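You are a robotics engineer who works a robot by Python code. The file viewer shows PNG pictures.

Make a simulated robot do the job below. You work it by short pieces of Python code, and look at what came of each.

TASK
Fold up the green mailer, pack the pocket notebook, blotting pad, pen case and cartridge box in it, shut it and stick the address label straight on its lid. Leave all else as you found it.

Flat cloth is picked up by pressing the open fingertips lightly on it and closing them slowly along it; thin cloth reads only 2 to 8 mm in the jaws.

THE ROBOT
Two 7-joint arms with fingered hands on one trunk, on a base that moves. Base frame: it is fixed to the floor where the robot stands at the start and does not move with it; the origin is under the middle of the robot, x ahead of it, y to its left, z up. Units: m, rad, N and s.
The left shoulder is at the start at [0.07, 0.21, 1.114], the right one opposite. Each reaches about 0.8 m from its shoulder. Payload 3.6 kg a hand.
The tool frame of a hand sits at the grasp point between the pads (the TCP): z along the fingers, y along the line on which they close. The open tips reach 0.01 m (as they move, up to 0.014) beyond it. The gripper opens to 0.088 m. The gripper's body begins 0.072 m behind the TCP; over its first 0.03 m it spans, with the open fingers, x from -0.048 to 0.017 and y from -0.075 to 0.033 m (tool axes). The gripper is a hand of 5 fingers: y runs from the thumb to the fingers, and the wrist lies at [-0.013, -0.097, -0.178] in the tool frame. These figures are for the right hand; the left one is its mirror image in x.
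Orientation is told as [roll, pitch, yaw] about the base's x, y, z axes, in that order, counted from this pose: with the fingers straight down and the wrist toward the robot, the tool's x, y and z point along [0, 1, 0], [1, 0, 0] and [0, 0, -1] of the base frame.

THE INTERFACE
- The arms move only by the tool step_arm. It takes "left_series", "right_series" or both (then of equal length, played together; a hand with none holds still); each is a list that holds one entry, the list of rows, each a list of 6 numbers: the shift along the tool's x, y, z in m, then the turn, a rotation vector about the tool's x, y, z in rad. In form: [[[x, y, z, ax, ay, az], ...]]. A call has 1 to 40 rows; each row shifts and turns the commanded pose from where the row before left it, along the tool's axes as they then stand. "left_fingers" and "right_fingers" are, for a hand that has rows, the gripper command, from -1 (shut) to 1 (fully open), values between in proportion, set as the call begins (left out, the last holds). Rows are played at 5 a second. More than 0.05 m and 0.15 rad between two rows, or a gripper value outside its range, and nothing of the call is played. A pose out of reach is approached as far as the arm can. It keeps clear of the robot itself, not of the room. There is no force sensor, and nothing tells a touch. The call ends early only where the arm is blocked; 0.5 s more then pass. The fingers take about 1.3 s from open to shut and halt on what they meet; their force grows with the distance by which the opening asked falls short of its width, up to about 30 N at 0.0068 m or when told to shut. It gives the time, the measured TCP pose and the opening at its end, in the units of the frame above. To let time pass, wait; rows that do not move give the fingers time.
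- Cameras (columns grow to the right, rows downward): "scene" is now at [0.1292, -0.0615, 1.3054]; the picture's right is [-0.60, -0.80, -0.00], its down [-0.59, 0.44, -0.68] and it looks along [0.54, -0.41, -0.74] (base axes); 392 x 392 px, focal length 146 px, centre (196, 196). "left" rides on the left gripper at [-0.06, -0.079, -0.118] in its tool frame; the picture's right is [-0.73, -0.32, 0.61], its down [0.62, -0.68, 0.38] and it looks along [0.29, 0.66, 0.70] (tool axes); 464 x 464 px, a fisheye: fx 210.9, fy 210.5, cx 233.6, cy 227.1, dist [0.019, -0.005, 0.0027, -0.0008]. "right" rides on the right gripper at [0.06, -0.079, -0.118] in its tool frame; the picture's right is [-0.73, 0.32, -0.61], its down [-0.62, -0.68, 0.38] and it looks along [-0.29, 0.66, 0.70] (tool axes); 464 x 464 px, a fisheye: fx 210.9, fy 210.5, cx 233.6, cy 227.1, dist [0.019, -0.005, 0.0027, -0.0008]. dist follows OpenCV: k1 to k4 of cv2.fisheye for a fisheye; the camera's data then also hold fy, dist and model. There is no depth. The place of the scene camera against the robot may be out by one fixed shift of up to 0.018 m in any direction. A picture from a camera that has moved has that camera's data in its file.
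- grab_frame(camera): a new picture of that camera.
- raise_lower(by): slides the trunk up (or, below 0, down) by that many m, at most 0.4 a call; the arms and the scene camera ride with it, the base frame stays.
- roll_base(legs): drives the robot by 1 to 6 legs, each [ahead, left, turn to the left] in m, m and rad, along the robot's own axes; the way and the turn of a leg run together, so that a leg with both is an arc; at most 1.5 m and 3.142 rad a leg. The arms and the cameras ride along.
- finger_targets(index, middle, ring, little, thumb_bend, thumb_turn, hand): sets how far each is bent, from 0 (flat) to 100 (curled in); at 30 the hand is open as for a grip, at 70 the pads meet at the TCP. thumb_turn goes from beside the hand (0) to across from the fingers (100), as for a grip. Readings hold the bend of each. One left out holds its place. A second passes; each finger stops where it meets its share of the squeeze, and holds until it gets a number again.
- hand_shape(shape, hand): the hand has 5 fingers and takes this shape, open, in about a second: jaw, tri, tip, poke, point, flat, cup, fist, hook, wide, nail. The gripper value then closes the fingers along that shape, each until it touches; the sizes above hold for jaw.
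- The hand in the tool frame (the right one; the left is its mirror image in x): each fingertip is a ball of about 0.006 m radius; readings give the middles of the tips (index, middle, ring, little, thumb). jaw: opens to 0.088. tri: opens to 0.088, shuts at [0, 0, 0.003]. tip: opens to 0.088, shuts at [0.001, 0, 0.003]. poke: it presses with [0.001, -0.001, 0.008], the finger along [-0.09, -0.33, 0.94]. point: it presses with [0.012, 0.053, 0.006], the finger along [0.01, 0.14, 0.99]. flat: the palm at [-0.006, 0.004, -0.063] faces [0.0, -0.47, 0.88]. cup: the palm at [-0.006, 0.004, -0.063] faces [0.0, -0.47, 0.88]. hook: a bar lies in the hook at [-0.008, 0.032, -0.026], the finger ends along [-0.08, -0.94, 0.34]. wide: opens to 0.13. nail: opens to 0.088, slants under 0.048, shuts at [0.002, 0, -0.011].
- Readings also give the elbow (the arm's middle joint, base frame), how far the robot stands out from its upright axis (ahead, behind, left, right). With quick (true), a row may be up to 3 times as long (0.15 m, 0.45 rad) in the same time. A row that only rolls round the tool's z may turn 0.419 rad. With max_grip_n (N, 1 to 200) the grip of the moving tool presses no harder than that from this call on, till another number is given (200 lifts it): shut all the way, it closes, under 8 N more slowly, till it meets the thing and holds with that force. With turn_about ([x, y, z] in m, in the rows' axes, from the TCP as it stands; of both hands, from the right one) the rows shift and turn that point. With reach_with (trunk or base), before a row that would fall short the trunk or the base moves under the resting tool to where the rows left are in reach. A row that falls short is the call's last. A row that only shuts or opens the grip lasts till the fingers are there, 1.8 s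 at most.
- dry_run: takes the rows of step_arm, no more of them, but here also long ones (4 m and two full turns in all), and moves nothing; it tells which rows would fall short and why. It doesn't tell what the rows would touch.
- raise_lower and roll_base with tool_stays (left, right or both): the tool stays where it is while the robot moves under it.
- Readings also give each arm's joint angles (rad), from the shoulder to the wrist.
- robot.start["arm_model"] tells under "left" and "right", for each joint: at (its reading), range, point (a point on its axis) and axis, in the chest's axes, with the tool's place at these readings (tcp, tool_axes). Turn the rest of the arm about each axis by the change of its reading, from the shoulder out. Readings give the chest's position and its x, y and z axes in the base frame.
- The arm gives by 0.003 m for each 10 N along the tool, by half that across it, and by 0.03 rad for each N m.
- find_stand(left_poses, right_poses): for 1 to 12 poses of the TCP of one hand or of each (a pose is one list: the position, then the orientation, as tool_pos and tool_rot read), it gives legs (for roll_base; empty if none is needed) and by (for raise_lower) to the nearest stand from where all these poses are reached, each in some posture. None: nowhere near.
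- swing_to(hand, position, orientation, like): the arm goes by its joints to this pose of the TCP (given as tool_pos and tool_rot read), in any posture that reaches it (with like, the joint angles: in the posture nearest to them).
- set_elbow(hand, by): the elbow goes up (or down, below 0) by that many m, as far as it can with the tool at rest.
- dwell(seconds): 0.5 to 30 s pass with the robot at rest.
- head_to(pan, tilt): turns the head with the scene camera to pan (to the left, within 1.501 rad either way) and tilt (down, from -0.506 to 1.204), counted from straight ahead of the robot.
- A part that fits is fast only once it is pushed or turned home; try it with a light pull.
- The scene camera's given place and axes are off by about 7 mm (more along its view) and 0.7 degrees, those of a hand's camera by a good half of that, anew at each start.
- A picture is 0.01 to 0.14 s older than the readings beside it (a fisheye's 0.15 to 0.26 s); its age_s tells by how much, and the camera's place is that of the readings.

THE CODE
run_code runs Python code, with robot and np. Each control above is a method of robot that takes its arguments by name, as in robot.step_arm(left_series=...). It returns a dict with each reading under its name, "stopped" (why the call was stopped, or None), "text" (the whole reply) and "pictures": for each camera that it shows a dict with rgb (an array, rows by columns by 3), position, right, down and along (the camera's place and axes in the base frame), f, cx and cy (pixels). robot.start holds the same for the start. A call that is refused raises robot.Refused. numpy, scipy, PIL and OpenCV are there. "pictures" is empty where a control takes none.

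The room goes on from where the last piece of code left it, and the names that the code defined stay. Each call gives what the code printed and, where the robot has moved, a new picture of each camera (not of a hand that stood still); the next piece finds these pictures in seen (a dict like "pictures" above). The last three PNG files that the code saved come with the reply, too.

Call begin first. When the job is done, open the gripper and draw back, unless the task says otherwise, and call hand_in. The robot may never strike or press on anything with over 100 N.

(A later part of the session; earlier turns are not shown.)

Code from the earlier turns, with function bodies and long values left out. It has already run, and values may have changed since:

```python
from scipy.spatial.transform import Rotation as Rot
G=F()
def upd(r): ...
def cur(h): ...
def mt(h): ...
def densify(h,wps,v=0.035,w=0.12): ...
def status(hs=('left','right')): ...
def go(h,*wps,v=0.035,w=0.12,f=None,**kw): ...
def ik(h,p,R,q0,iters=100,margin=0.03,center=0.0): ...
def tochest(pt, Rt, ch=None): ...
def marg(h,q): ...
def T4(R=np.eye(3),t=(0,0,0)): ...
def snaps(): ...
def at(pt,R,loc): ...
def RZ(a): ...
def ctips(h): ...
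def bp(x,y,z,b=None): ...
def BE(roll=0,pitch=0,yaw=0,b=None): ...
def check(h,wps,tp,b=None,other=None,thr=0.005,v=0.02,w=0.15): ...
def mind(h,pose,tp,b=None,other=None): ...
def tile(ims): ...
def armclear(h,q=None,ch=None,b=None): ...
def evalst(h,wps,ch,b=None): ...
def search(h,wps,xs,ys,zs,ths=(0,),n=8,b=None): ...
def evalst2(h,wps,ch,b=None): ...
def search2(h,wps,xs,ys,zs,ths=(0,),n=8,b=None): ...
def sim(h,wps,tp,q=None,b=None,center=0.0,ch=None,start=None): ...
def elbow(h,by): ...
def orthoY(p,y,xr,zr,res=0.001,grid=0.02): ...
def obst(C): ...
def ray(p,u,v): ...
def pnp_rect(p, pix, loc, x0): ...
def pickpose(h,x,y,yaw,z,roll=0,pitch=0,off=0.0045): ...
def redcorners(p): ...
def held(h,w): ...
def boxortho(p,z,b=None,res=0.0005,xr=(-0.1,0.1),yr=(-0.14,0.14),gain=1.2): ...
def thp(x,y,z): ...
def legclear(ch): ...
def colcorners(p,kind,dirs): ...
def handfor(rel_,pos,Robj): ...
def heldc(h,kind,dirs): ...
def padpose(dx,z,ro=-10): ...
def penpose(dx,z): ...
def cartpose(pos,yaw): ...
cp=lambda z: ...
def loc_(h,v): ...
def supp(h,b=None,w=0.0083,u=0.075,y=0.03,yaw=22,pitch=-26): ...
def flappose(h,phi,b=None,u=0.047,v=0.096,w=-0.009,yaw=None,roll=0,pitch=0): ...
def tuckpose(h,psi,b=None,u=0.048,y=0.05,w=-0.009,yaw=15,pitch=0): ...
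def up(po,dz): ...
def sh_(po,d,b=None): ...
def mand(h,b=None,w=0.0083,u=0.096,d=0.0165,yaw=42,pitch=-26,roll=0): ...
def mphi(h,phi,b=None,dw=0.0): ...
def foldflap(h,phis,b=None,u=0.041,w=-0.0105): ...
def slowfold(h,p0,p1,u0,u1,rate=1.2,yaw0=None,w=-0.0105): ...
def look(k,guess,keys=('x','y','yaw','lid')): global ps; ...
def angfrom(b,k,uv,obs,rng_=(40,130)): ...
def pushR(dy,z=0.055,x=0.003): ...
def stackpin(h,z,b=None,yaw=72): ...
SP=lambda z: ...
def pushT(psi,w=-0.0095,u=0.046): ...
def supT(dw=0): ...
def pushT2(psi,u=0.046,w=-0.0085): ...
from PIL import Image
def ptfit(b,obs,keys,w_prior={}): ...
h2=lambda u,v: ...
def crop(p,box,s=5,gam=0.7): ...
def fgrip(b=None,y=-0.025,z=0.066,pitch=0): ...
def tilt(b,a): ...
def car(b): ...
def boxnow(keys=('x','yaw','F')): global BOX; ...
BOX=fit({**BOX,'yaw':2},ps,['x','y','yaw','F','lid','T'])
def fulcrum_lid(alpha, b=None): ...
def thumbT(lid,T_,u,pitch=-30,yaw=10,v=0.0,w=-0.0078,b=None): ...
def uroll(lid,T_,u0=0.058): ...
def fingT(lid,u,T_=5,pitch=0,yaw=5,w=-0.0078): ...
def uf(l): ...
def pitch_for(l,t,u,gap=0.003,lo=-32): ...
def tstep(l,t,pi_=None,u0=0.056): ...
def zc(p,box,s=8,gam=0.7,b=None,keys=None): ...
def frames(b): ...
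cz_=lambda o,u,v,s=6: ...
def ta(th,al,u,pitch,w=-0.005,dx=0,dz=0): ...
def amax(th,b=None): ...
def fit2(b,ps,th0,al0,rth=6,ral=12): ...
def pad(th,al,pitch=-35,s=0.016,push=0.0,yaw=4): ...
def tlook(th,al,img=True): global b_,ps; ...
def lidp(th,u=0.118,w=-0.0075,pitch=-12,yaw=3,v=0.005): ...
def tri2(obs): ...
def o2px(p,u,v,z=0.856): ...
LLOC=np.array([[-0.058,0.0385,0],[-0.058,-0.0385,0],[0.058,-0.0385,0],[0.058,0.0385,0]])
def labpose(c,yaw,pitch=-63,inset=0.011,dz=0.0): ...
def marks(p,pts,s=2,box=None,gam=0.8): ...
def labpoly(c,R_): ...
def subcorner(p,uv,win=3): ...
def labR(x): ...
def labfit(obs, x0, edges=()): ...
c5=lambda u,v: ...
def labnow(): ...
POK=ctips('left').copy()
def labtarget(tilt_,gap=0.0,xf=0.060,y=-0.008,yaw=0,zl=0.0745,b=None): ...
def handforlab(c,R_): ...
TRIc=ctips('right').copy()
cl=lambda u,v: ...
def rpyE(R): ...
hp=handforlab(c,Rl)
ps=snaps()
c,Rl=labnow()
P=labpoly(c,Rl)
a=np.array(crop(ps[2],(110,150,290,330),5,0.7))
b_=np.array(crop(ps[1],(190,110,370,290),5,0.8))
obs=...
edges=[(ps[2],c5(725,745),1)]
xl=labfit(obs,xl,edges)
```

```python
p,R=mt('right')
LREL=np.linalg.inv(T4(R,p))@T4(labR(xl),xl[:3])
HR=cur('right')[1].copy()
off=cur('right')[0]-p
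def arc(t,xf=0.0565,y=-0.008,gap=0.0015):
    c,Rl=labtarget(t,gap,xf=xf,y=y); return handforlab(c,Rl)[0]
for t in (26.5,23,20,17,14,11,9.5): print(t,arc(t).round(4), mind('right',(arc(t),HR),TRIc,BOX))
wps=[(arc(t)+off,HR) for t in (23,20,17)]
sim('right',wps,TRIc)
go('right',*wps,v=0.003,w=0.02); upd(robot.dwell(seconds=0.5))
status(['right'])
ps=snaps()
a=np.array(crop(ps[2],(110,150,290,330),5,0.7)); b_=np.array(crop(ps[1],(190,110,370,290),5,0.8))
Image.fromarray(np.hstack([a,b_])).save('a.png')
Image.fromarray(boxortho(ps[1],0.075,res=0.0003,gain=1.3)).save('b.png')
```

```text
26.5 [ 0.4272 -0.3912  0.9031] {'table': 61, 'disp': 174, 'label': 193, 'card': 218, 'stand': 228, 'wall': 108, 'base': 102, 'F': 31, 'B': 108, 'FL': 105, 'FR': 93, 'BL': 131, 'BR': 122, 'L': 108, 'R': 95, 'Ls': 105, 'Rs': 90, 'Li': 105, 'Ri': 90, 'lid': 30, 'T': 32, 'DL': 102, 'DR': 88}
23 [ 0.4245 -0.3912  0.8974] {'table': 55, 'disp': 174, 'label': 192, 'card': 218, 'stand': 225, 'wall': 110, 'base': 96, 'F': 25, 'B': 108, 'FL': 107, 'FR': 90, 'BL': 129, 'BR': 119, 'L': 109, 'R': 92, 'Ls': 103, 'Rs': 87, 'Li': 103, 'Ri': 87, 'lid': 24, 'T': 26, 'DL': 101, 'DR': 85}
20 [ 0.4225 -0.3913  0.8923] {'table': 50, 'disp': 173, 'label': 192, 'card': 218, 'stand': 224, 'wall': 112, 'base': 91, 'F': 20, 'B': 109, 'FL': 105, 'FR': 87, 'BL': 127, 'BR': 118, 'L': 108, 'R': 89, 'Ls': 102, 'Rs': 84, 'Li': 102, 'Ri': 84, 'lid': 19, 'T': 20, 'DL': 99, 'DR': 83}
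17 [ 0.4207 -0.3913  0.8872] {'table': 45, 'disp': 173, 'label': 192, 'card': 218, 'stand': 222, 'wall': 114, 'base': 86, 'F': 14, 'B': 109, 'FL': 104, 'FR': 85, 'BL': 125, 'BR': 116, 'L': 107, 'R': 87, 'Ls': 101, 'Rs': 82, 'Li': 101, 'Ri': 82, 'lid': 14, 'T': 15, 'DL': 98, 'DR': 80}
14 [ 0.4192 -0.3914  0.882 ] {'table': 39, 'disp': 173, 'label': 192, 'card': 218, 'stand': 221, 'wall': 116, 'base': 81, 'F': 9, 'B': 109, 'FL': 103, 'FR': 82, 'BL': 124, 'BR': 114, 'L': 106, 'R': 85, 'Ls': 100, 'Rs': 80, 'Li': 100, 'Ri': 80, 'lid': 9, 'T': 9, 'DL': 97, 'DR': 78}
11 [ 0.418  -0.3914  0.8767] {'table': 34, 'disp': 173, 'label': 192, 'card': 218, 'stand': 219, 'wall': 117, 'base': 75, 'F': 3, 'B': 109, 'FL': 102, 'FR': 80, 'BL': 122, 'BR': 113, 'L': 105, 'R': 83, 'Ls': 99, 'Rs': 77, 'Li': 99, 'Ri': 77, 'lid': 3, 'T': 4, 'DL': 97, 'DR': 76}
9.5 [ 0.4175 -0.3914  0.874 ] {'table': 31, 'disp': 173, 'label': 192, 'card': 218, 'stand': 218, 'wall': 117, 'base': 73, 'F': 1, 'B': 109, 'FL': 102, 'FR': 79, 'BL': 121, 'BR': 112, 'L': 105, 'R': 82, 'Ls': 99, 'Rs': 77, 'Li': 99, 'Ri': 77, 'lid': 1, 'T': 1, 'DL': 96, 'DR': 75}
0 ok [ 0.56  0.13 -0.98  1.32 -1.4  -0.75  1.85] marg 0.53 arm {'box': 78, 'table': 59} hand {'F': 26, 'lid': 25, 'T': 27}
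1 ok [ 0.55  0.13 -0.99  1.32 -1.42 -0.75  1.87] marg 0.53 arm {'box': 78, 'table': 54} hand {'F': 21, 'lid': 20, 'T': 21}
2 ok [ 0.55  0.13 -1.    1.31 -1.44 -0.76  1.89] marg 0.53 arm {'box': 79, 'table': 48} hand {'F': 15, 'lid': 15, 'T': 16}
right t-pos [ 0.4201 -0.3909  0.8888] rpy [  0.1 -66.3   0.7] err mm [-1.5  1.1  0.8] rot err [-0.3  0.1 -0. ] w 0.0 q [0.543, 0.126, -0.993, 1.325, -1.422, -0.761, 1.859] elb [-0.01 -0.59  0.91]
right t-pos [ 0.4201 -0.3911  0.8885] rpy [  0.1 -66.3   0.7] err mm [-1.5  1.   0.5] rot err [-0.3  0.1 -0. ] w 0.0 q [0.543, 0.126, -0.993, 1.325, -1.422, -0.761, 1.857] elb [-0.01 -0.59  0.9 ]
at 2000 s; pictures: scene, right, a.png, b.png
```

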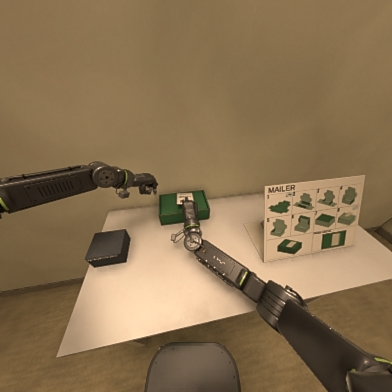

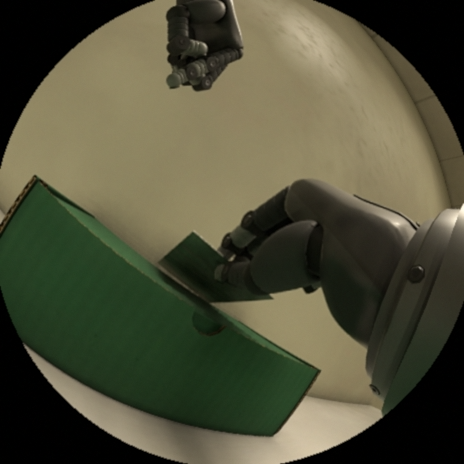

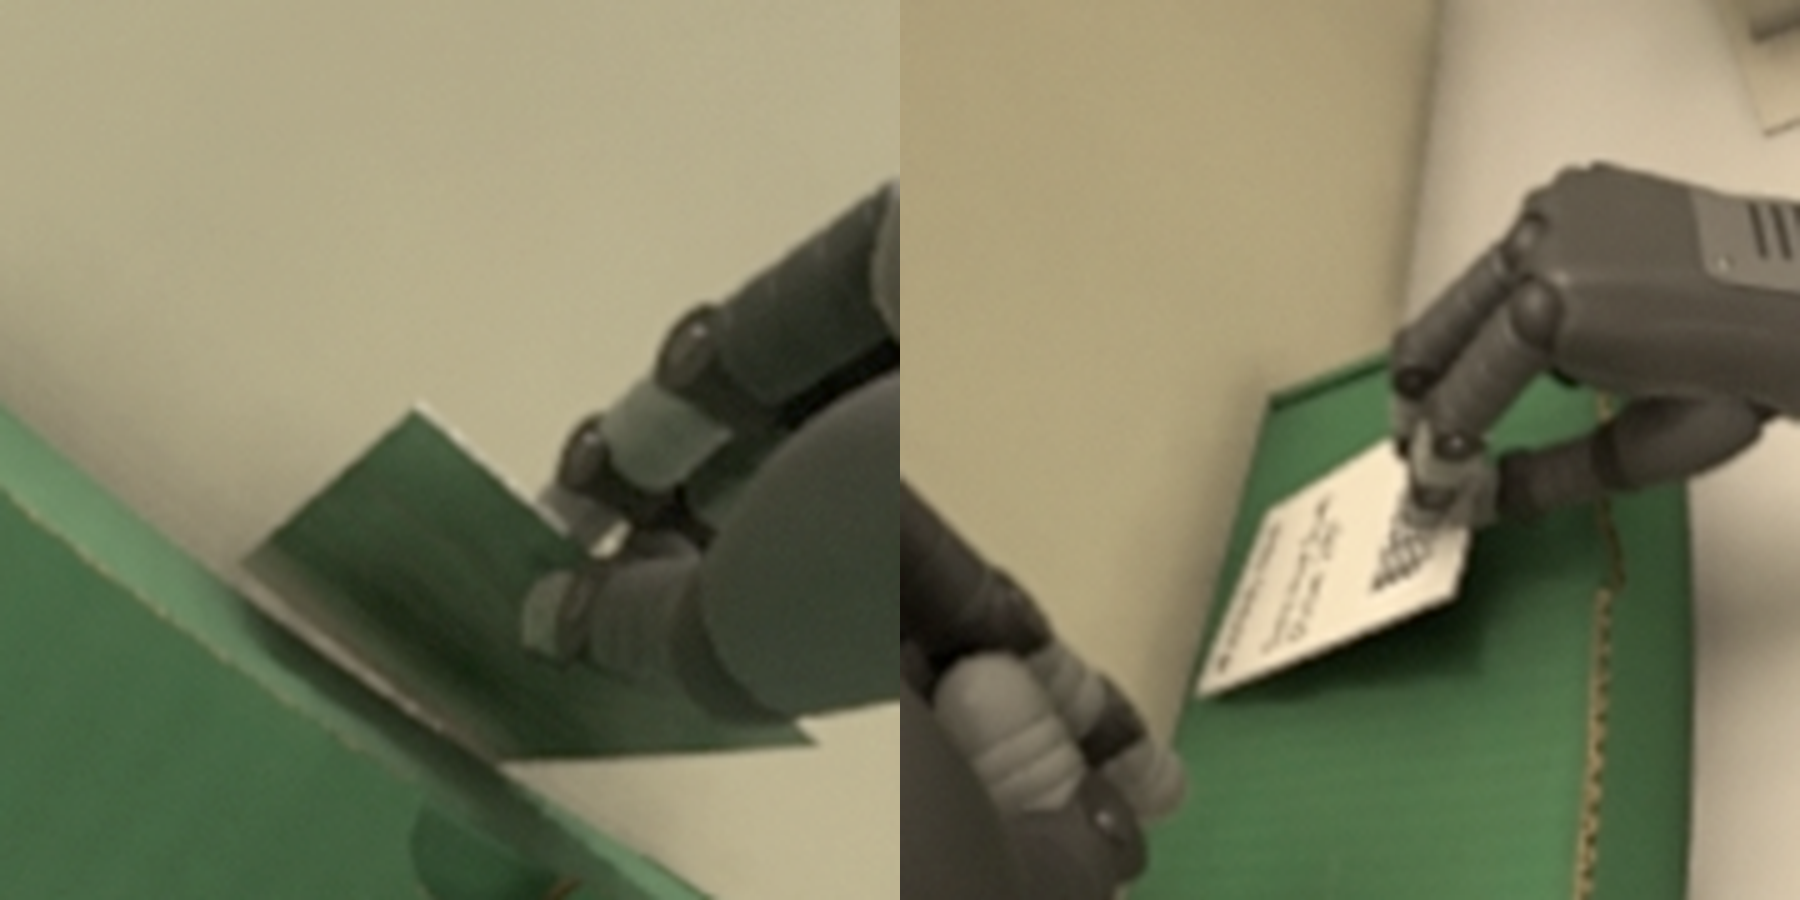

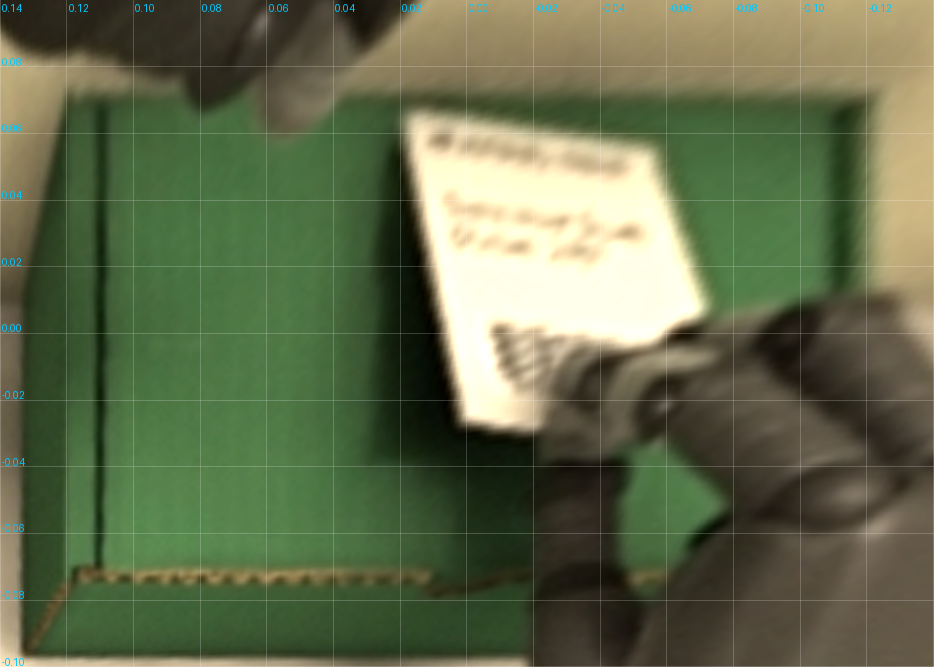

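```python
obs=[(ps[2],c5(416,402),0),(ps[2],c5(241,562),3),(ps[2],c5(497,762),2),(ps[2],c5(822,745),1),(ps[1],cl(294,698),3),(ps[1],cl(554,597),0),(ps[1],cl(370,508),2)]
xl=labfit(obs,xl)
print((LLOC@labR(xl).T+xl[:3]).round(4))
p,R=mt('right'); Ln=np.linalg.inv(T4(R,p))@T4(labR(xl),xl[:3]); print(Ln.round(3)); print(LREL.round(3))
print(ctips('right')); print(G.r['text'][-1500:])
```

```text
label [ 0.465  -0.3958  0.8731  3.5741 15.3459 -3.1434] res [-0.1  0.2  0.2 -0.2  0.3  0.1  0.3 -0.1  0.1 -0.2 -0.1  0.2 -0.1  1.1]
[[ 0.4119 -0.3544  0.8907]
 [ 0.4064 -0.4311  0.8861]
 [ 0.5181 -0.4372  0.8554]
 [ 0.5236 -0.3606  0.86  ]]
[[-0.065  0.995 -0.08  -0.005]
 [ 0.145  0.088  0.986  0.004]
 [ 0.987  0.053 -0.15   0.047]
 [ 0.     0.     0.     1.   ]]
[[ 0.009  1.    -0.018 -0.002]
 [-0.049  0.019  0.999 -0.003]
 [ 0.999 -0.008  0.049  0.046]
 [ 0.     0.     0.     1.   ]]
[[ 0.0069  0.0054  0.0031]
 [-0.0065  0.0031  0.0029]
 [-0.0208 -0.0031 -0.055 ]
 [-0.0308 -0.0051 -0.06  ]
 [-0.0001 -0.0045  0.003 ]]
time_s: 1999.9
left_tool_pos: [0.7644, -0.4558, 0.9702]
left_tool_rot: [0.001, -0.258, -1.318]
left_grip_width: 0.0002
left_shape: poke
left_bend: [71.0, 93.0, 95.0, 96.0, 100.0, 100.0]
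left_fingertips: [[-0.0025, 0.0009, 0.0026], [0.0079, -0.0024, -0.0389], [0.0202, -0.0061, -0.046], [0.0307, -0.0073, -0.0528], [-0.0055, -0.0027, -0.0352]]
left_joint angles: [1.665, 0.897, -1.833, 1.634, 1.742, -0.48, -0.159]
left_elbow: [0.6175, -0.0568, 1.172]
right_tool_pos: [0.7293, -0.573, 0.8885]
right_tool_rot: [0.001, -1.157, -0.352]
right_grip_width: 0.0
right_shape: tri
right_bend: [70.0, 71.0, 100.0, 100.0, 70.0, 100.0]
right_fingertips: [[0.0069, 0.0054, 0.0031], [-0.0065, 0.0031, 0.0029], [-0.0208, -0.0031, -0.055], [-0.0308, -0.0051, -0.06], [-0.0001, -0.0045, 0.003]]
right_joint angles: [0.543, 0.126, -0.993, 1.325, -1.422, -0.761, 1.857]
right_elbow: [0.2566, -0.6056, 0.9032]
trunk travel left (down, up): [-0.695, 0.245]
robot x, y, heading: [0.1573, -0.292, -0.517]
stands out: [0.65, 0.267, 0.506, 0.299]
chest position: [0.1602, -0.2916, 1.1604]
chest axes: [[0.8694, -0.4941, -0.003], [0.4941, 0.8694, -0.001], [0.0031, -0.0006, 1.0]]
head pan, tilt: [0.002, 0.719]
at 2000 s; pictures: none, as the robot has not moved
```

```python
LREL=Ln
pc,Rc=cur('right')
ax=labR(xl)[:,0]
Rn=RZ(4.5)@Rot.from_rotvec(ax*np.radians(-2.0)).as_matrix()@Rc
pn_=pc+np.array([-0.0015,-0.001,-0.005])
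print(rpyE(Rn))
sim('right',[(pn_,Rn)],TRIc)
go('right',(pn_,Rn),v=0.002,w=0.015); upd(robot.dwell(seconds=0.5))
status(['right'])
def look():
    global ps
    ps=snaps()
    a=np.array(crop(ps[2],(110,150,290,330),5,0.7)); b_=np.array(crop(ps[1],(190,110,370,290),5,0.8))
    Image.fromarray(np.hstack([a,b_])).save('a.png')
    Image.fromarray(boxortho(ps[1],0.075,res=0.0003,gain=1.1)).save('b.png')
look()
```

```text
[ -3.9 -66.2   9.4]
0 ok [ 0.57  0.19 -1.03  1.32 -1.46 -0.68  1.96] marg 0.59 arm {'box': 78, 'table': 44} hand {'F': 10, 'lid': 10, 'T': 11}
right t-pos [ 0.4184 -0.3914  0.8843] rpy [ -4.2 -65.9   9.2] err mm [-1.7  1.6  1.3] rot err [-0.1  0.2 -0.5] w 0.0 q [0.559, 0.178, -1.018, 1.342, -1.438, -0.686, 1.904] elb [-0.01 -0.61  0.91]
right t-pos [ 0.4184 -0.3915  0.8843] rpy [ -4.2 -65.9   9.5] err mm [-1.7  1.5  1.3] rot err [-0.1  0.2 -0.2] w 0.0 q [0.559, 0.18, -1.019, 1.342, -1.438, -0.684, 1.906] elb [-0.01 -0.61  0.91]
at 2002 s; pictures: scene, right, a.png, b.png
```

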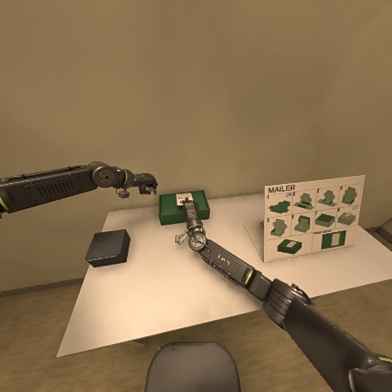

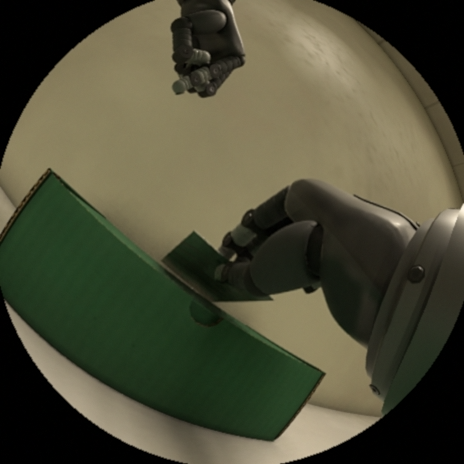

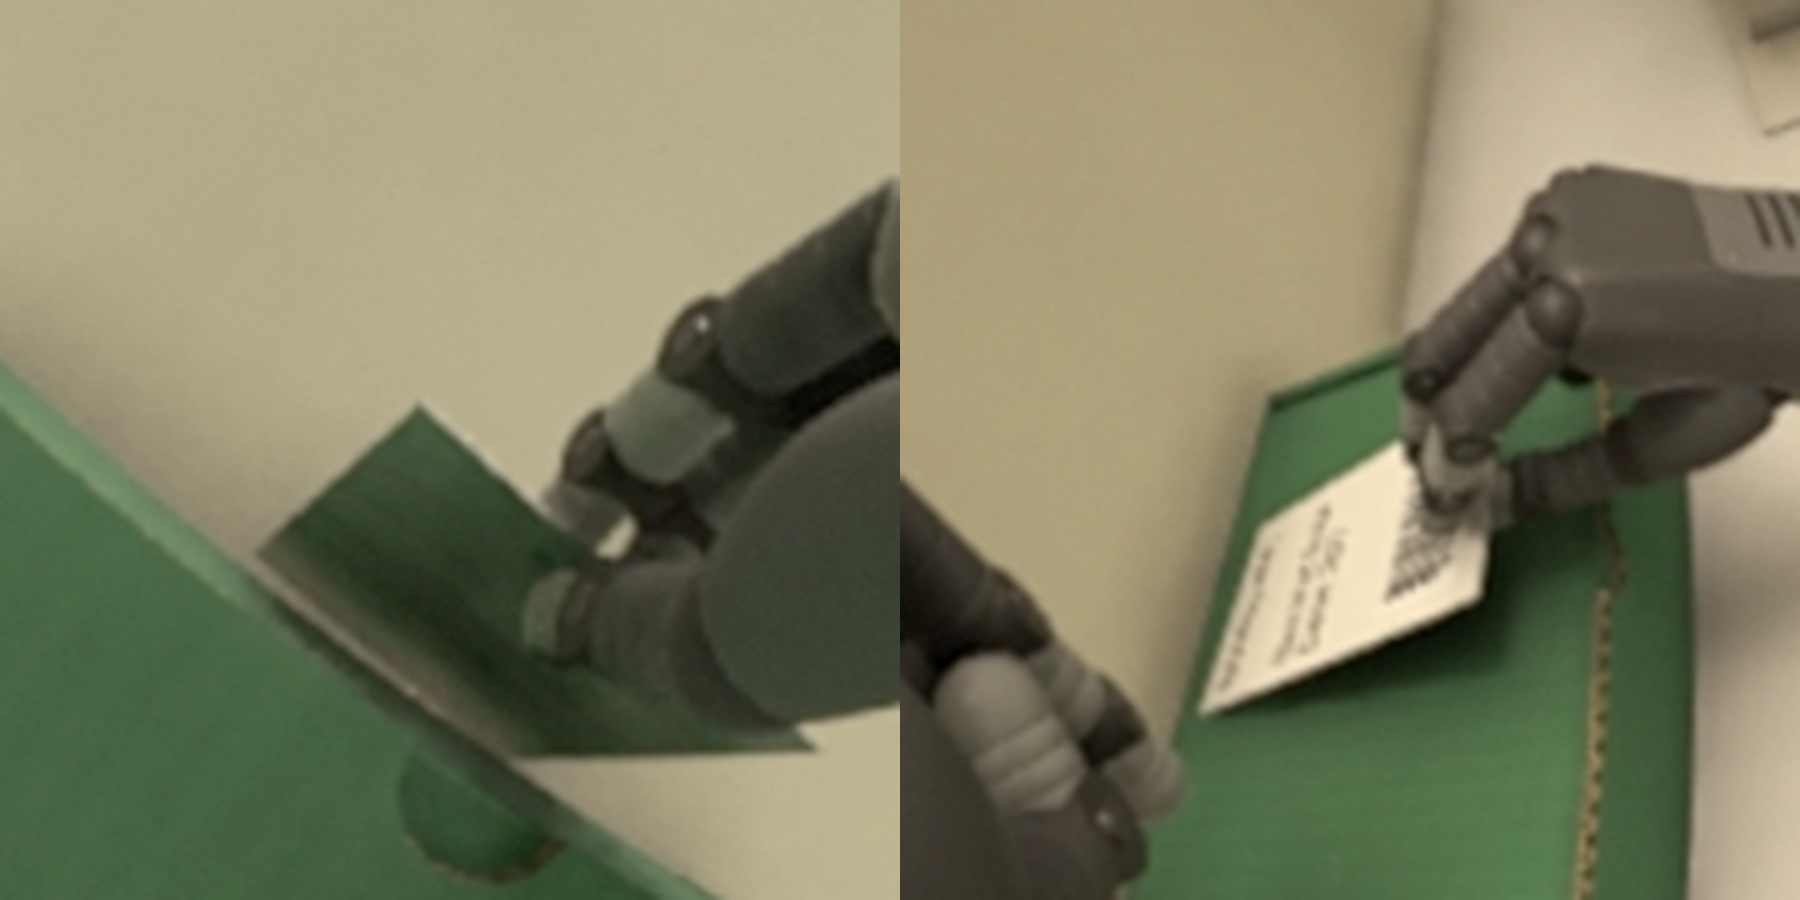

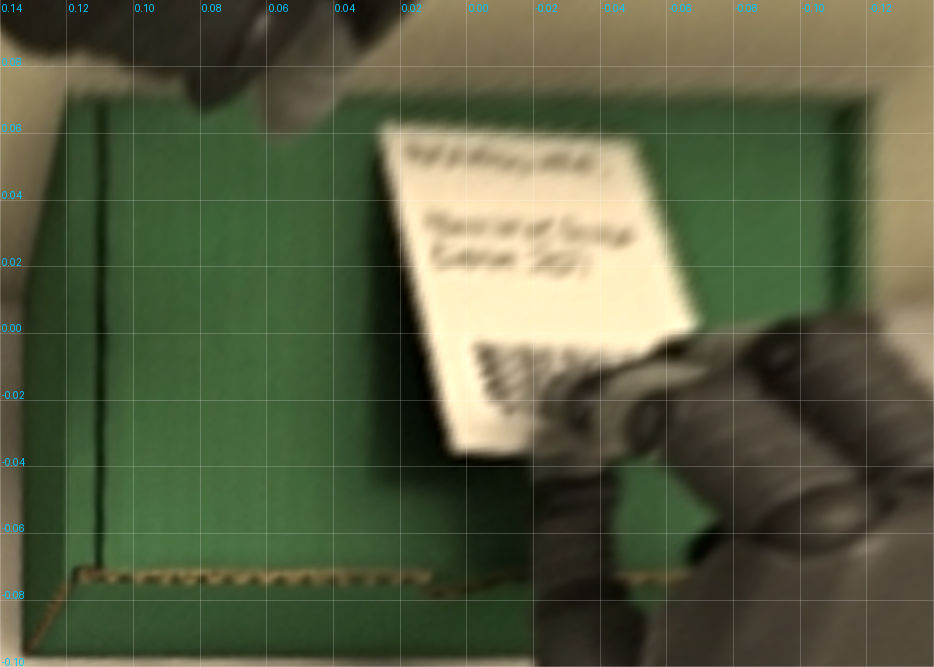

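```python
obs=[(ps[2],c5(419,403),0),(ps[2],c5(256,551),3),(ps[2],c5(511,757),2),(ps[2],c5(822,750),1),(ps[1],cl(298,716),3),(ps[1],cl(579,599),0),(ps[1],cl(363,523),2)]
xl=labfit(obs,xl)
print((LLOC@labR(xl).T+xl[:3]).round(4))
p,R=mt('right'); Ln=np.linalg.inv(T4(R,p))@T4(labR(xl),xl[:3]); print(Ln.round(3))
```

```text
label [ 0.4632 -0.3936  0.8723  2.4224 13.5952  0.4777] res [-0.4 -0.2 -0.1  0.2 -0.5  0.   0.5  0.2  0.1 -0.8 -0.  -0.2 -0.5  0.3]
[[ 0.4069 -0.3556  0.8875]
 [ 0.4067 -0.4325  0.8843]
 [ 0.5195 -0.4316  0.8571]
 [ 0.5196 -0.3546  0.8602]]
[[-0.08   0.993 -0.092 -0.006]
 [ 0.177  0.105  0.979  0.007]
 [ 0.981  0.062 -0.184  0.045]
 [ 0.     0.     0.     1.   ]]
at 2002 s; pictures: none, as the robot has not moved
```

```python
LREL=Ln
pc,Rc=cur('right')
ax=labR(xl)[:,0]
Rn=RZ(0.8)@Rot.from_rotvec(ax*np.radians(-1.5)).as_matrix()@Rc
pn_=pc+np.array([-0.0005,0.0,-0.0065])
sim('right',[(pn_,Rn)],TRIc)
go('right',(pn_,Rn),v=0.002,w=0.015); upd(robot.dwell(seconds=0.5))
status(['right'])
look()
```

```text
0 ok [ 0.57  0.2  -1.04  1.3  -1.49 -0.67  1.98] marg 0.60 arm {'box': 76, 'table': 39} hand {'table': 36, 'F': 3, 'lid': 3, 'T': 4}
right t-pos [ 0.4182 -0.3919  0.8776] rpy [ -7.4 -65.9  13.6] err mm [-1.3  1.2  1.1] rot err [-0.   0.  -0.2] w 0.0 q [0.567, 0.194, -1.038, 1.321, -1.477, -0.67, 1.955] elb [-0.01 -0.61  0.91]
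right t-pos [ 0.418  -0.3919  0.8773] rpy [ -7.4 -65.9  13.6] err mm [-1.6  1.2  0.8] rot err [-0.   0.  -0.1] w 0.0 q [0.567, 0.195, -1.038, 1.321, -1.477, -0.67, 1.955] elb [-0.01 -0.61  0.91]
at 2004 s; pictures: scene, right, a.png, b.png
```

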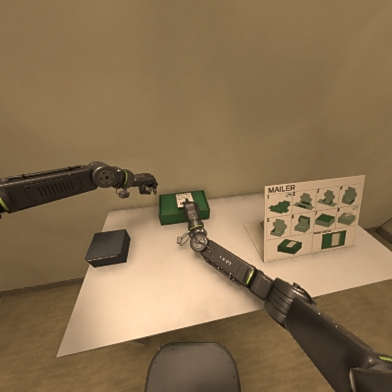

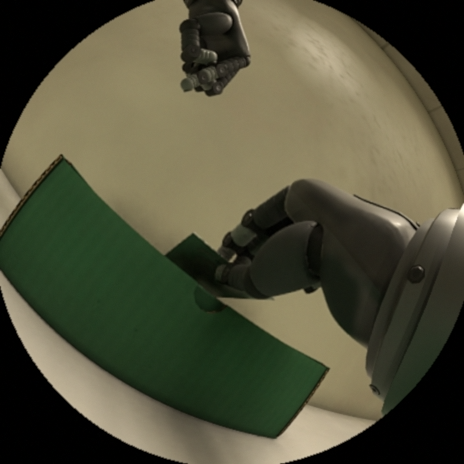

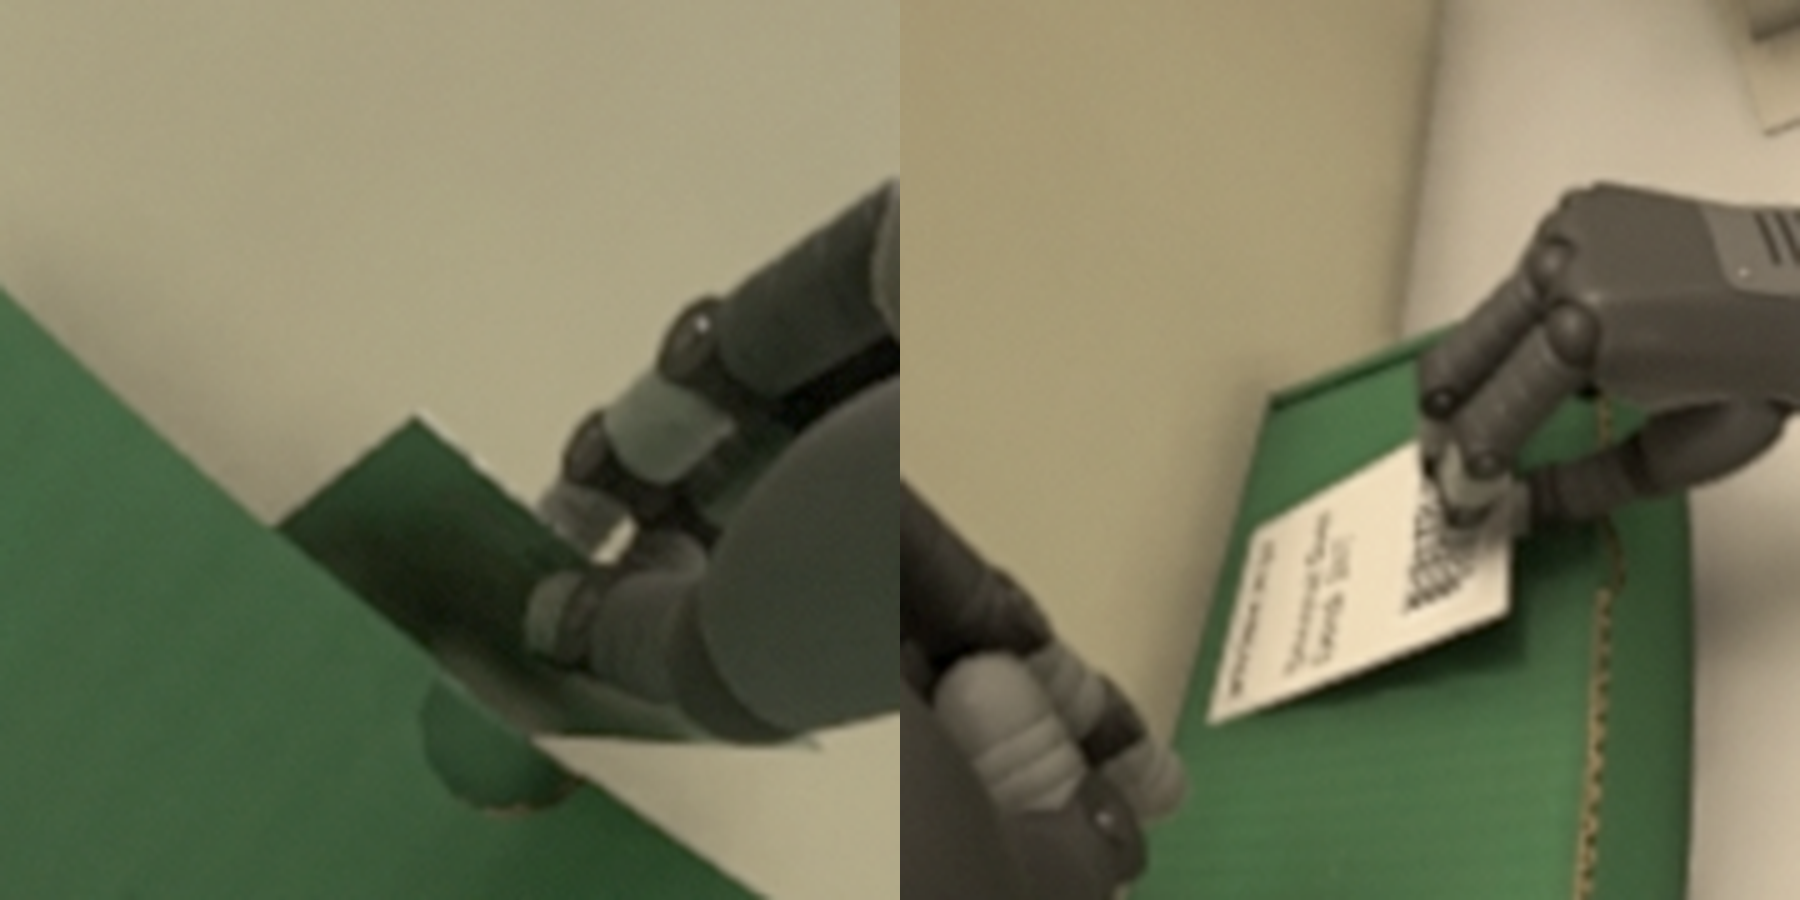

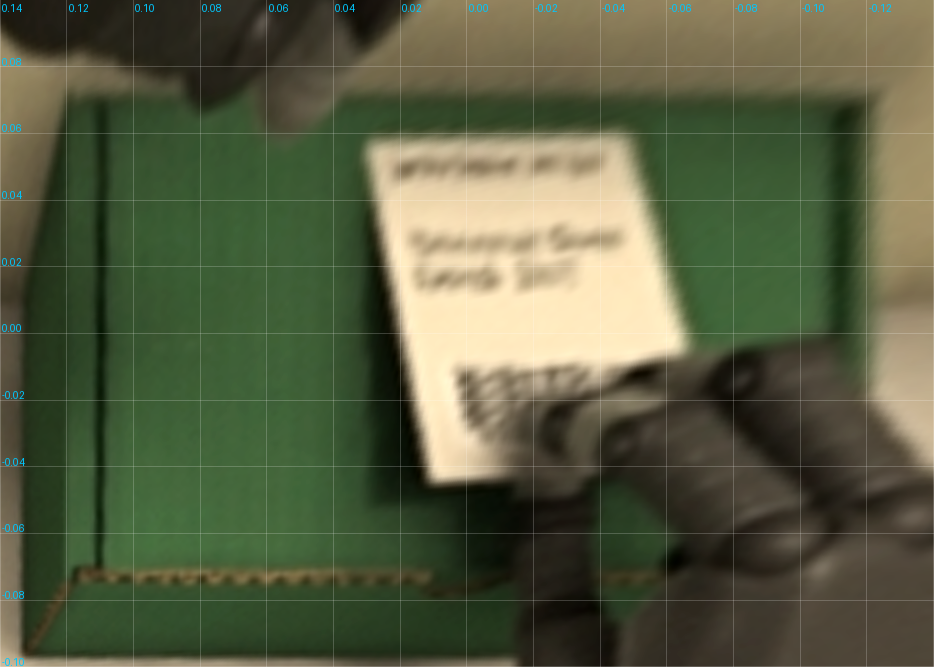

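```python
obs=[(ps[2],c5(416,412),0),(ps[2],c5(823,748),1),(ps[1],cl(306,725),3),(ps[1],cl(608,611),0),(ps[1],cl(353,531),2)]
edges=[(ps[2],c5(275,527),3),(ps[2],c5(535,736),1)]
xl=labfit(obs,xl,edges)
print((LLOC@labR(xl).T+xl[:3]).round(4))
p,R=mt('right'); Ln=np.linalg.inv(T4(R,p))@T4(labR(xl),xl[:3]); print(Ln.round(3))
oth=('right',mt('right'),TRIc)
for xb in (0.025,0.032,0.04):
  for (ro,pi_,ya) in [(0,-25,-52),(0,-30,-50),(0,-30,-45),(0,-35,-45),(0,-35,-55),(-10,-30,-50),(10,-30,-50)]:
    pn=at(bp(xb,-0.006,0.085),BE(ro,pi_,ya),loc_('left',POK[0])); m=mind('left',pn,POK,BOX,oth)
    q,o=ik('left',*tochest(*pn,None),np.array(G.r['left_joint angles']),center=0,iters=100)
    print(xb,ro,pi_,ya,{k:m[k] for k in ('wall','hand','lid','table')},o,round(marg('left',q),2),armclear('left',q,None,None))
```

```text
label [ 0.4642 -0.3939  0.8669 -0.4134 10.9638  2.6537] res [-0.4  0.1  0.8  0.3  0.2 -0.3 -0.8 -0.1  0.   0.3  0.7  0. ]
[[ 0.4055 -0.358   0.8777]
 [ 0.4091 -0.435   0.8782]
 [ 0.5229 -0.4297  0.8562]
 [ 0.5192 -0.3528  0.8556]]
[[-0.061  0.996 -0.059 -0.007]
 [ 0.22   0.071  0.973  0.009]
 [ 0.974  0.047 -0.224  0.046]
 [ 0.     0.     0.     1.   ]]
0.025 0 -25 -52 {'wall': 20, 'hand': 21, 'lid': 4, 'table': 78} True 0.81 {'card': 363, 'box': 68, 'wall': 77, 'table': 141, 'disp': 124}
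0.025 0 -30 -50 {'wall': 23, 'hand': 18, 'lid': 4, 'table': 78} True 0.52 {'card': 366, 'box': 58, 'wall': 85, 'table': 131, 'disp': 120}
0.025 0 -30 -45 {'wall': 26, 'hand': 14, 'lid': 4, 'table': 78} True 0.85 {'card': 357, 'box': 58, 'wall': 94, 'table': 131, 'disp': 105}
0.025 0 -35 -45 {'wall': 29, 'hand': 12, 'lid': 4, 'table': 78} True 0.85 {'card': 362, 'box': 47, 'wall': 99, 'table': 120, 'disp': 84}
0.025 0 -35 -55 {'wall': 23, 'hand': 21, 'lid': 4, 'table': 78} True 0.79 {'card': 380, 'box': 47, 'wall': 80, 'table': 120, 'disp': 78}
0.025 -10 -30 -50 {'wall': 16, 'hand': 27, 'lid': 4, 'table': 78} True 0.76 {'card': 386, 'box': 53, 'wall': 66, 'table': 127, 'disp': 91}
0.025 10 -30 -50 {'wall': 31, 'hand': 9, 'lid': 4, 'table': 78} True 0.84 {'card': 346, 'box': 58, 'wall': 103, 'table': 132, 'disp': 99}
0.032 0 -25 -52 {'wall': 13, 'hand': 26, 'lid': 4, 'table': 78} True 0.79 {'card': 366, 'box': 68, 'wall': 70, 'table': 141, 'disp': 123}
0.032 0 -30 -50 {'wall': 16, 'hand': 23, 'lid': 4, 'table': 78} True 0.82 {'card': 368, 'box': 57, 'wall': 78, 'table': 131, 'disp': 106}
0.032 0 -30 -45 {'wall': 19, 'hand': 18, 'lid': 4, 'table': 78} True 0.83 {'card': 360, 'box': 58, 'wall': 87, 'table': 131, 'disp': 109}
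0.032 0 -35 -45 {'wall': 22, 'hand': 17, 'lid': 4, 'table': 78} True 0.83 {'card': 365, 'box': 47, 'wall': 92, 'table': 120, 'disp': 87}
0.032 0 -35 -55 {'wall': 16, 'hand': 26, 'lid': 4, 'table': 78} True 0.76 {'card': 383, 'box': 47, 'wall': 74, 'table': 120, 'disp': 80}
0.032 -10 -30 -50 {'wall': 9, 'hand': 32, 'lid': 4, 'table': 78} True 0.73 {'card': 388, 'box': 53, 'wall': 59, 'table': 127, 'disp': 93}
0.032 10 -30 -50 {'wall': 24, 'hand': 12, 'lid': 4, 'table': 78} True 0.82 {'card': 348, 'box': 58, 'wall': 96, 'table': 132, 'disp': 101}
0.04 0 -25 -52 {'wall': 5, 'hand': 30, 'lid': 4, 'table': 78} True 0.75 {'card': 369, 'box': 67, 'wall': 62, 'table': 141, 'disp': 121}
0.04 0 -30 -50 {'wall': 8, 'hand': 28, 'lid': 4, 'table': 78} True 0.78 {'card': 371, 'box': 57, 'wall': 70, 'table': 131, 'disp': 103}
0.04 0 -30 -45 {'wall': 11, 'hand': 17, 'lid': 4, 'table': 78} True 0.8 {'card': 363, 'box': 58, 'wall': 79, 'table': 131, 'disp': 114}
0.04 0 -35 -45 {'wall': 14, 'hand': 21, 'lid': 4, 'table': 78} True 0.81 {'card': 368, 'box': 47, 'wall': 84, 'table': 120, 'disp': 92}
0.04 0 -35 -55 {'wall': 8, 'hand': 33, 'lid': 4, 'table': 78} True 0.73 {'card': 386, 'box': 46, 'wall': 66, 'table': 120, 'disp': 81}
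0.04 -10 -30 -50 {'wall': 1, 'hand': 38, 'lid': 4, 'table': 78} True 0.69 {'card': 391, 'box': 53, 'wall': 51, 'table': 127, 'disp': 96}
0.04 10 -30 -50 {'wall': 16, 'hand': 11, 'lid': 4, 'table': 78} True 0.8 {'card': 351, 'box': 58, 'wall': 88, 'table': 132, 'disp': 105}
at 2004 s; pictures: none, as the robot has not moved
```

```python
LREL=Ln
RP=BE(0,-32,-50)
def pin(z,xb=0.031,yb=-0.007): return at(bp(xb,yb,z),RP,loc_('left',POK[0]))
w1=at(bp(0.015,0.04,0.135),RP,loc_('left',POK[0])); w2=pin(0.102)
sim('left',[w1,w2,pin(0.08)],POK); check('left',[w1,w2],POK,other=oth,thr=0.02)
r_=robot.dry_run(**{'left_series':[rows_('left',densify('left',[w1,w2],0.02,0.06))]}) if 'rows_' in globals() else None
print(r_ and r_['text'][:400])
```

```text
0 ok [ 1.41  0.63 -1.78  1.31  1.46 -0.04  0.06] marg 0.71 arm {'wall': 98} hand {'wall': 35}
1 ok [ 1.47  0.39 -2.04  1.07  1.43  0.13  0.29] marg 0.52 arm {'box': 70, 'wall': 81} hand {'wall': 18, 'lid': 21}
2 ok [ 1.44  0.36 -2.09  1.    1.4   0.18  0.35] marg 0.48 arm {'box': 48, 'wall': 81} hand {'wall': 18, 'B': 34, 'lid': -1}
left check: wall@8: little 18
None
at 2004 s; pictures: none, as the robot has not moved
```

```python
go('left',w1,w2,v=0.012,w=0.05); upd(robot.dwell(seconds=0.5))
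status()
ps=snaps()
Image.fromarray(np.hstack([np.array(crop(ps[1],(150,60,430,340),3,0.8)),np.array(crop(ps[2],(60,100,340,380),3,0.7))])).save('a.png')
Image.fromarray(boxortho(ps[1],0.075,res=0.0003,gain=1.1)).save('b.png')
```

```text
left t-pos [ 0.4992 -0.3875  0.8813] rpy [  0.4 -32.  -48.5] err mm [ 2.1  2.9 -2.9] rot err [ 0.2 -0.2  0.3] w 0.0002 q [1.225, 0.456, -1.534, 1.075, 1.712, -0.126, -0.384] elb [ 0.17 -0.07  1.06]
left t-pos [ 0.499  -0.3874  0.8814] rpy [  0.3 -31.9 -48.5] err mm [ 1.9  3.  -2.8] rot err [ 0.3 -0.1  0.3] w 0.0002 q [1.227, 0.457, -1.536, 1.075, 1.71, -0.126, -0.382] elb [ 0.17 -0.07  1.06]
right t-pos [ 0.4181 -0.3919  0.8773] rpy [ -7.3 -65.9  13.7] err mm [-1.4  1.1  0.8] rot err [0.1 0.  0.1] w 0.0 q [0.578, 0.199, -1.054, 1.321, -1.464, -0.681, 1.955] elb [-0.01 -0.61  0.91]
at 2009 s; pictures: scene, left, a.png, b.png
```

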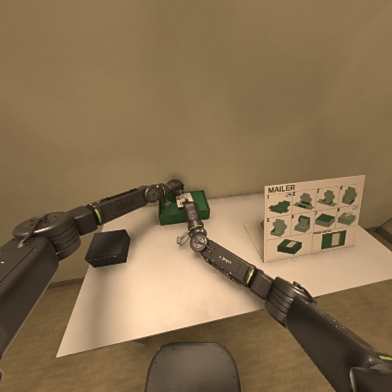

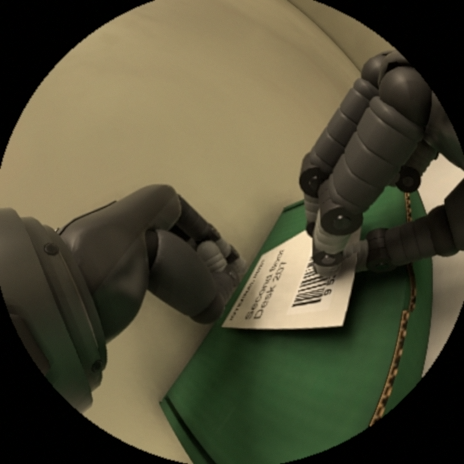

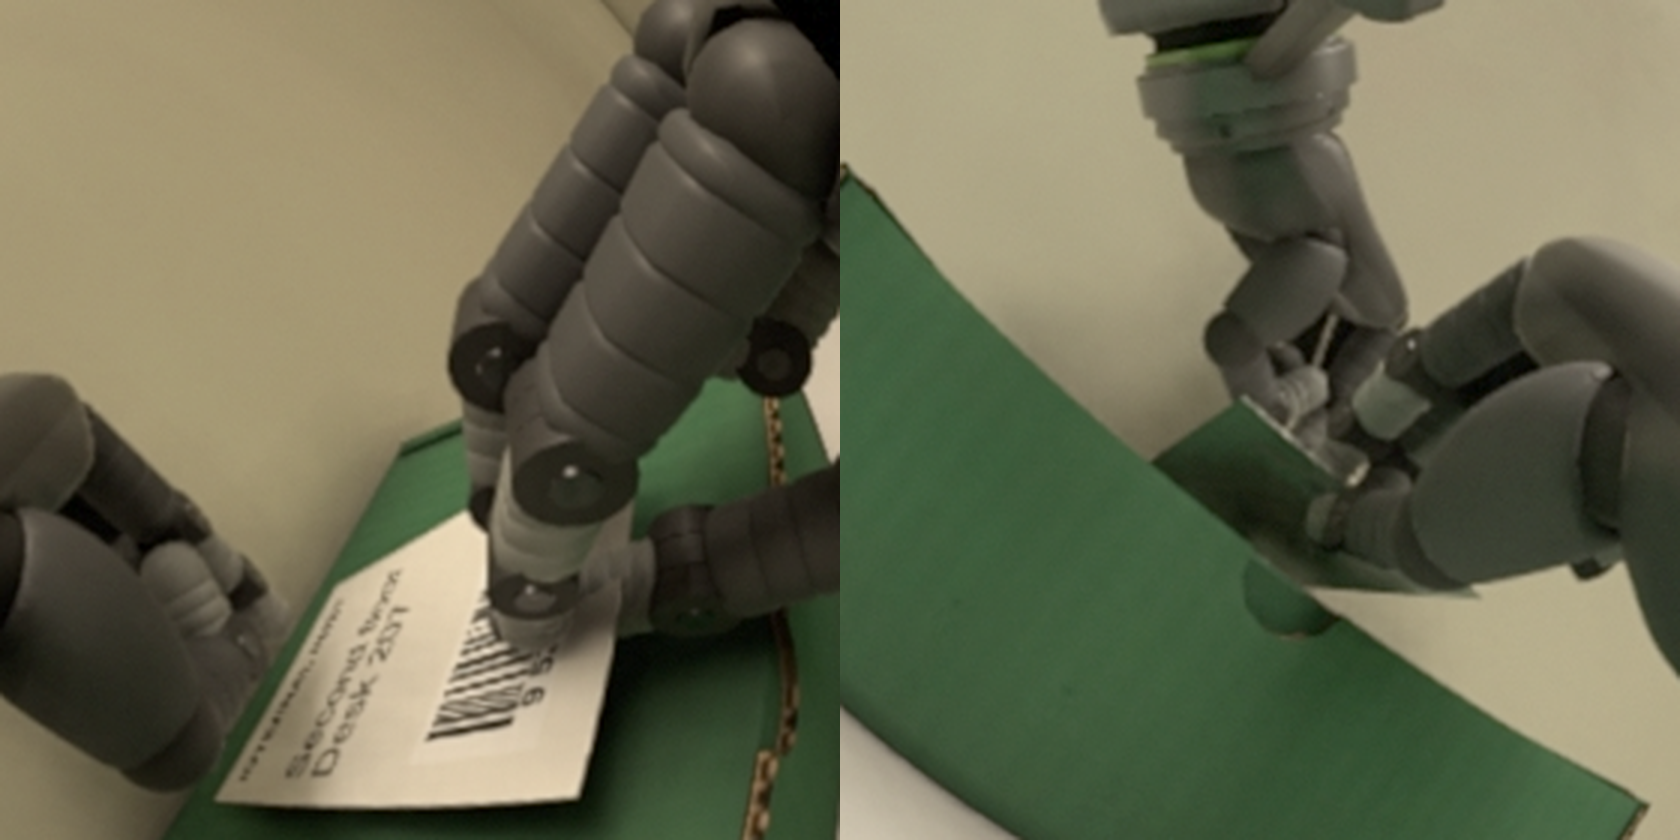

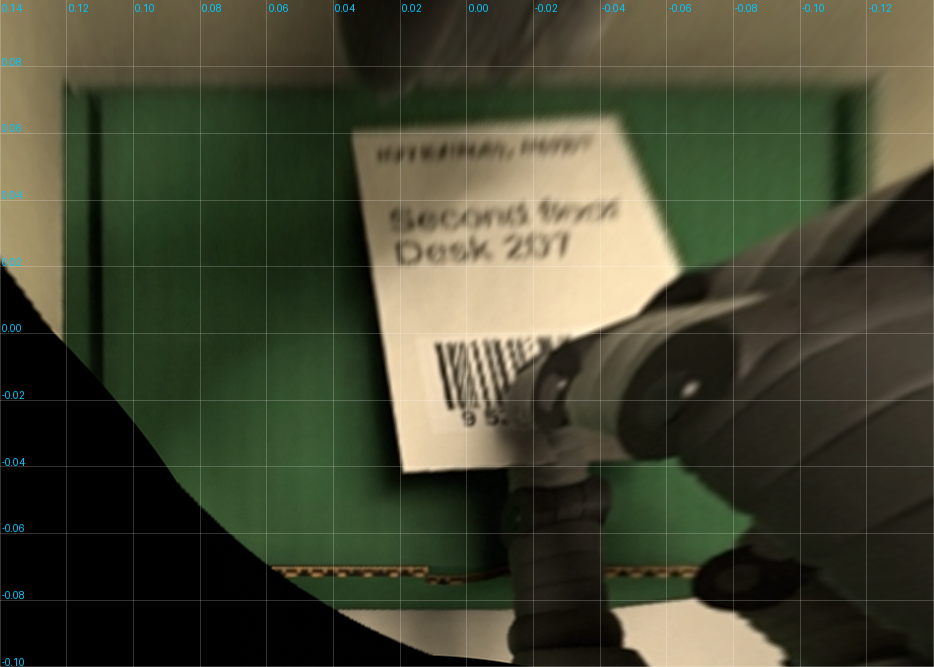

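```python
pc,Rc=cur('right')
go('right',(pc+[-0.0005,0.001,0],RZ(-2.8)@Rc),v=0.002,w=0.012); upd(robot.dwell(seconds=0.5))
def look2():
    global ps
    ps=snaps()
    Image.fromarray(np.hstack([np.array(crop(ps[1],(150,100,430,380),3,0.8)),np.array(crop(ps[2],(60,100,340,380),3,0.7))])).save('a.png')
    Image.fromarray(boxortho(ps[1],0.075,res=0.0002,xr=(-0.085,0.085),yr=(-0.13,0.13),gain=1.2)).save('b.png')
look2()
```

```text
right t-pos [ 0.4174 -0.3908  0.8781] rpy [ -7.4 -65.8  11.2] err mm [-1.7  1.2  1.6] rot err [-0.   0.1  0.2] w 0.0 q [0.564, 0.171, -1.038, 1.318, -1.445, -0.716, 1.899] elb [-0.01 -0.6   0.91]
at 2011 s; pictures: scene, a.png, b.png
```

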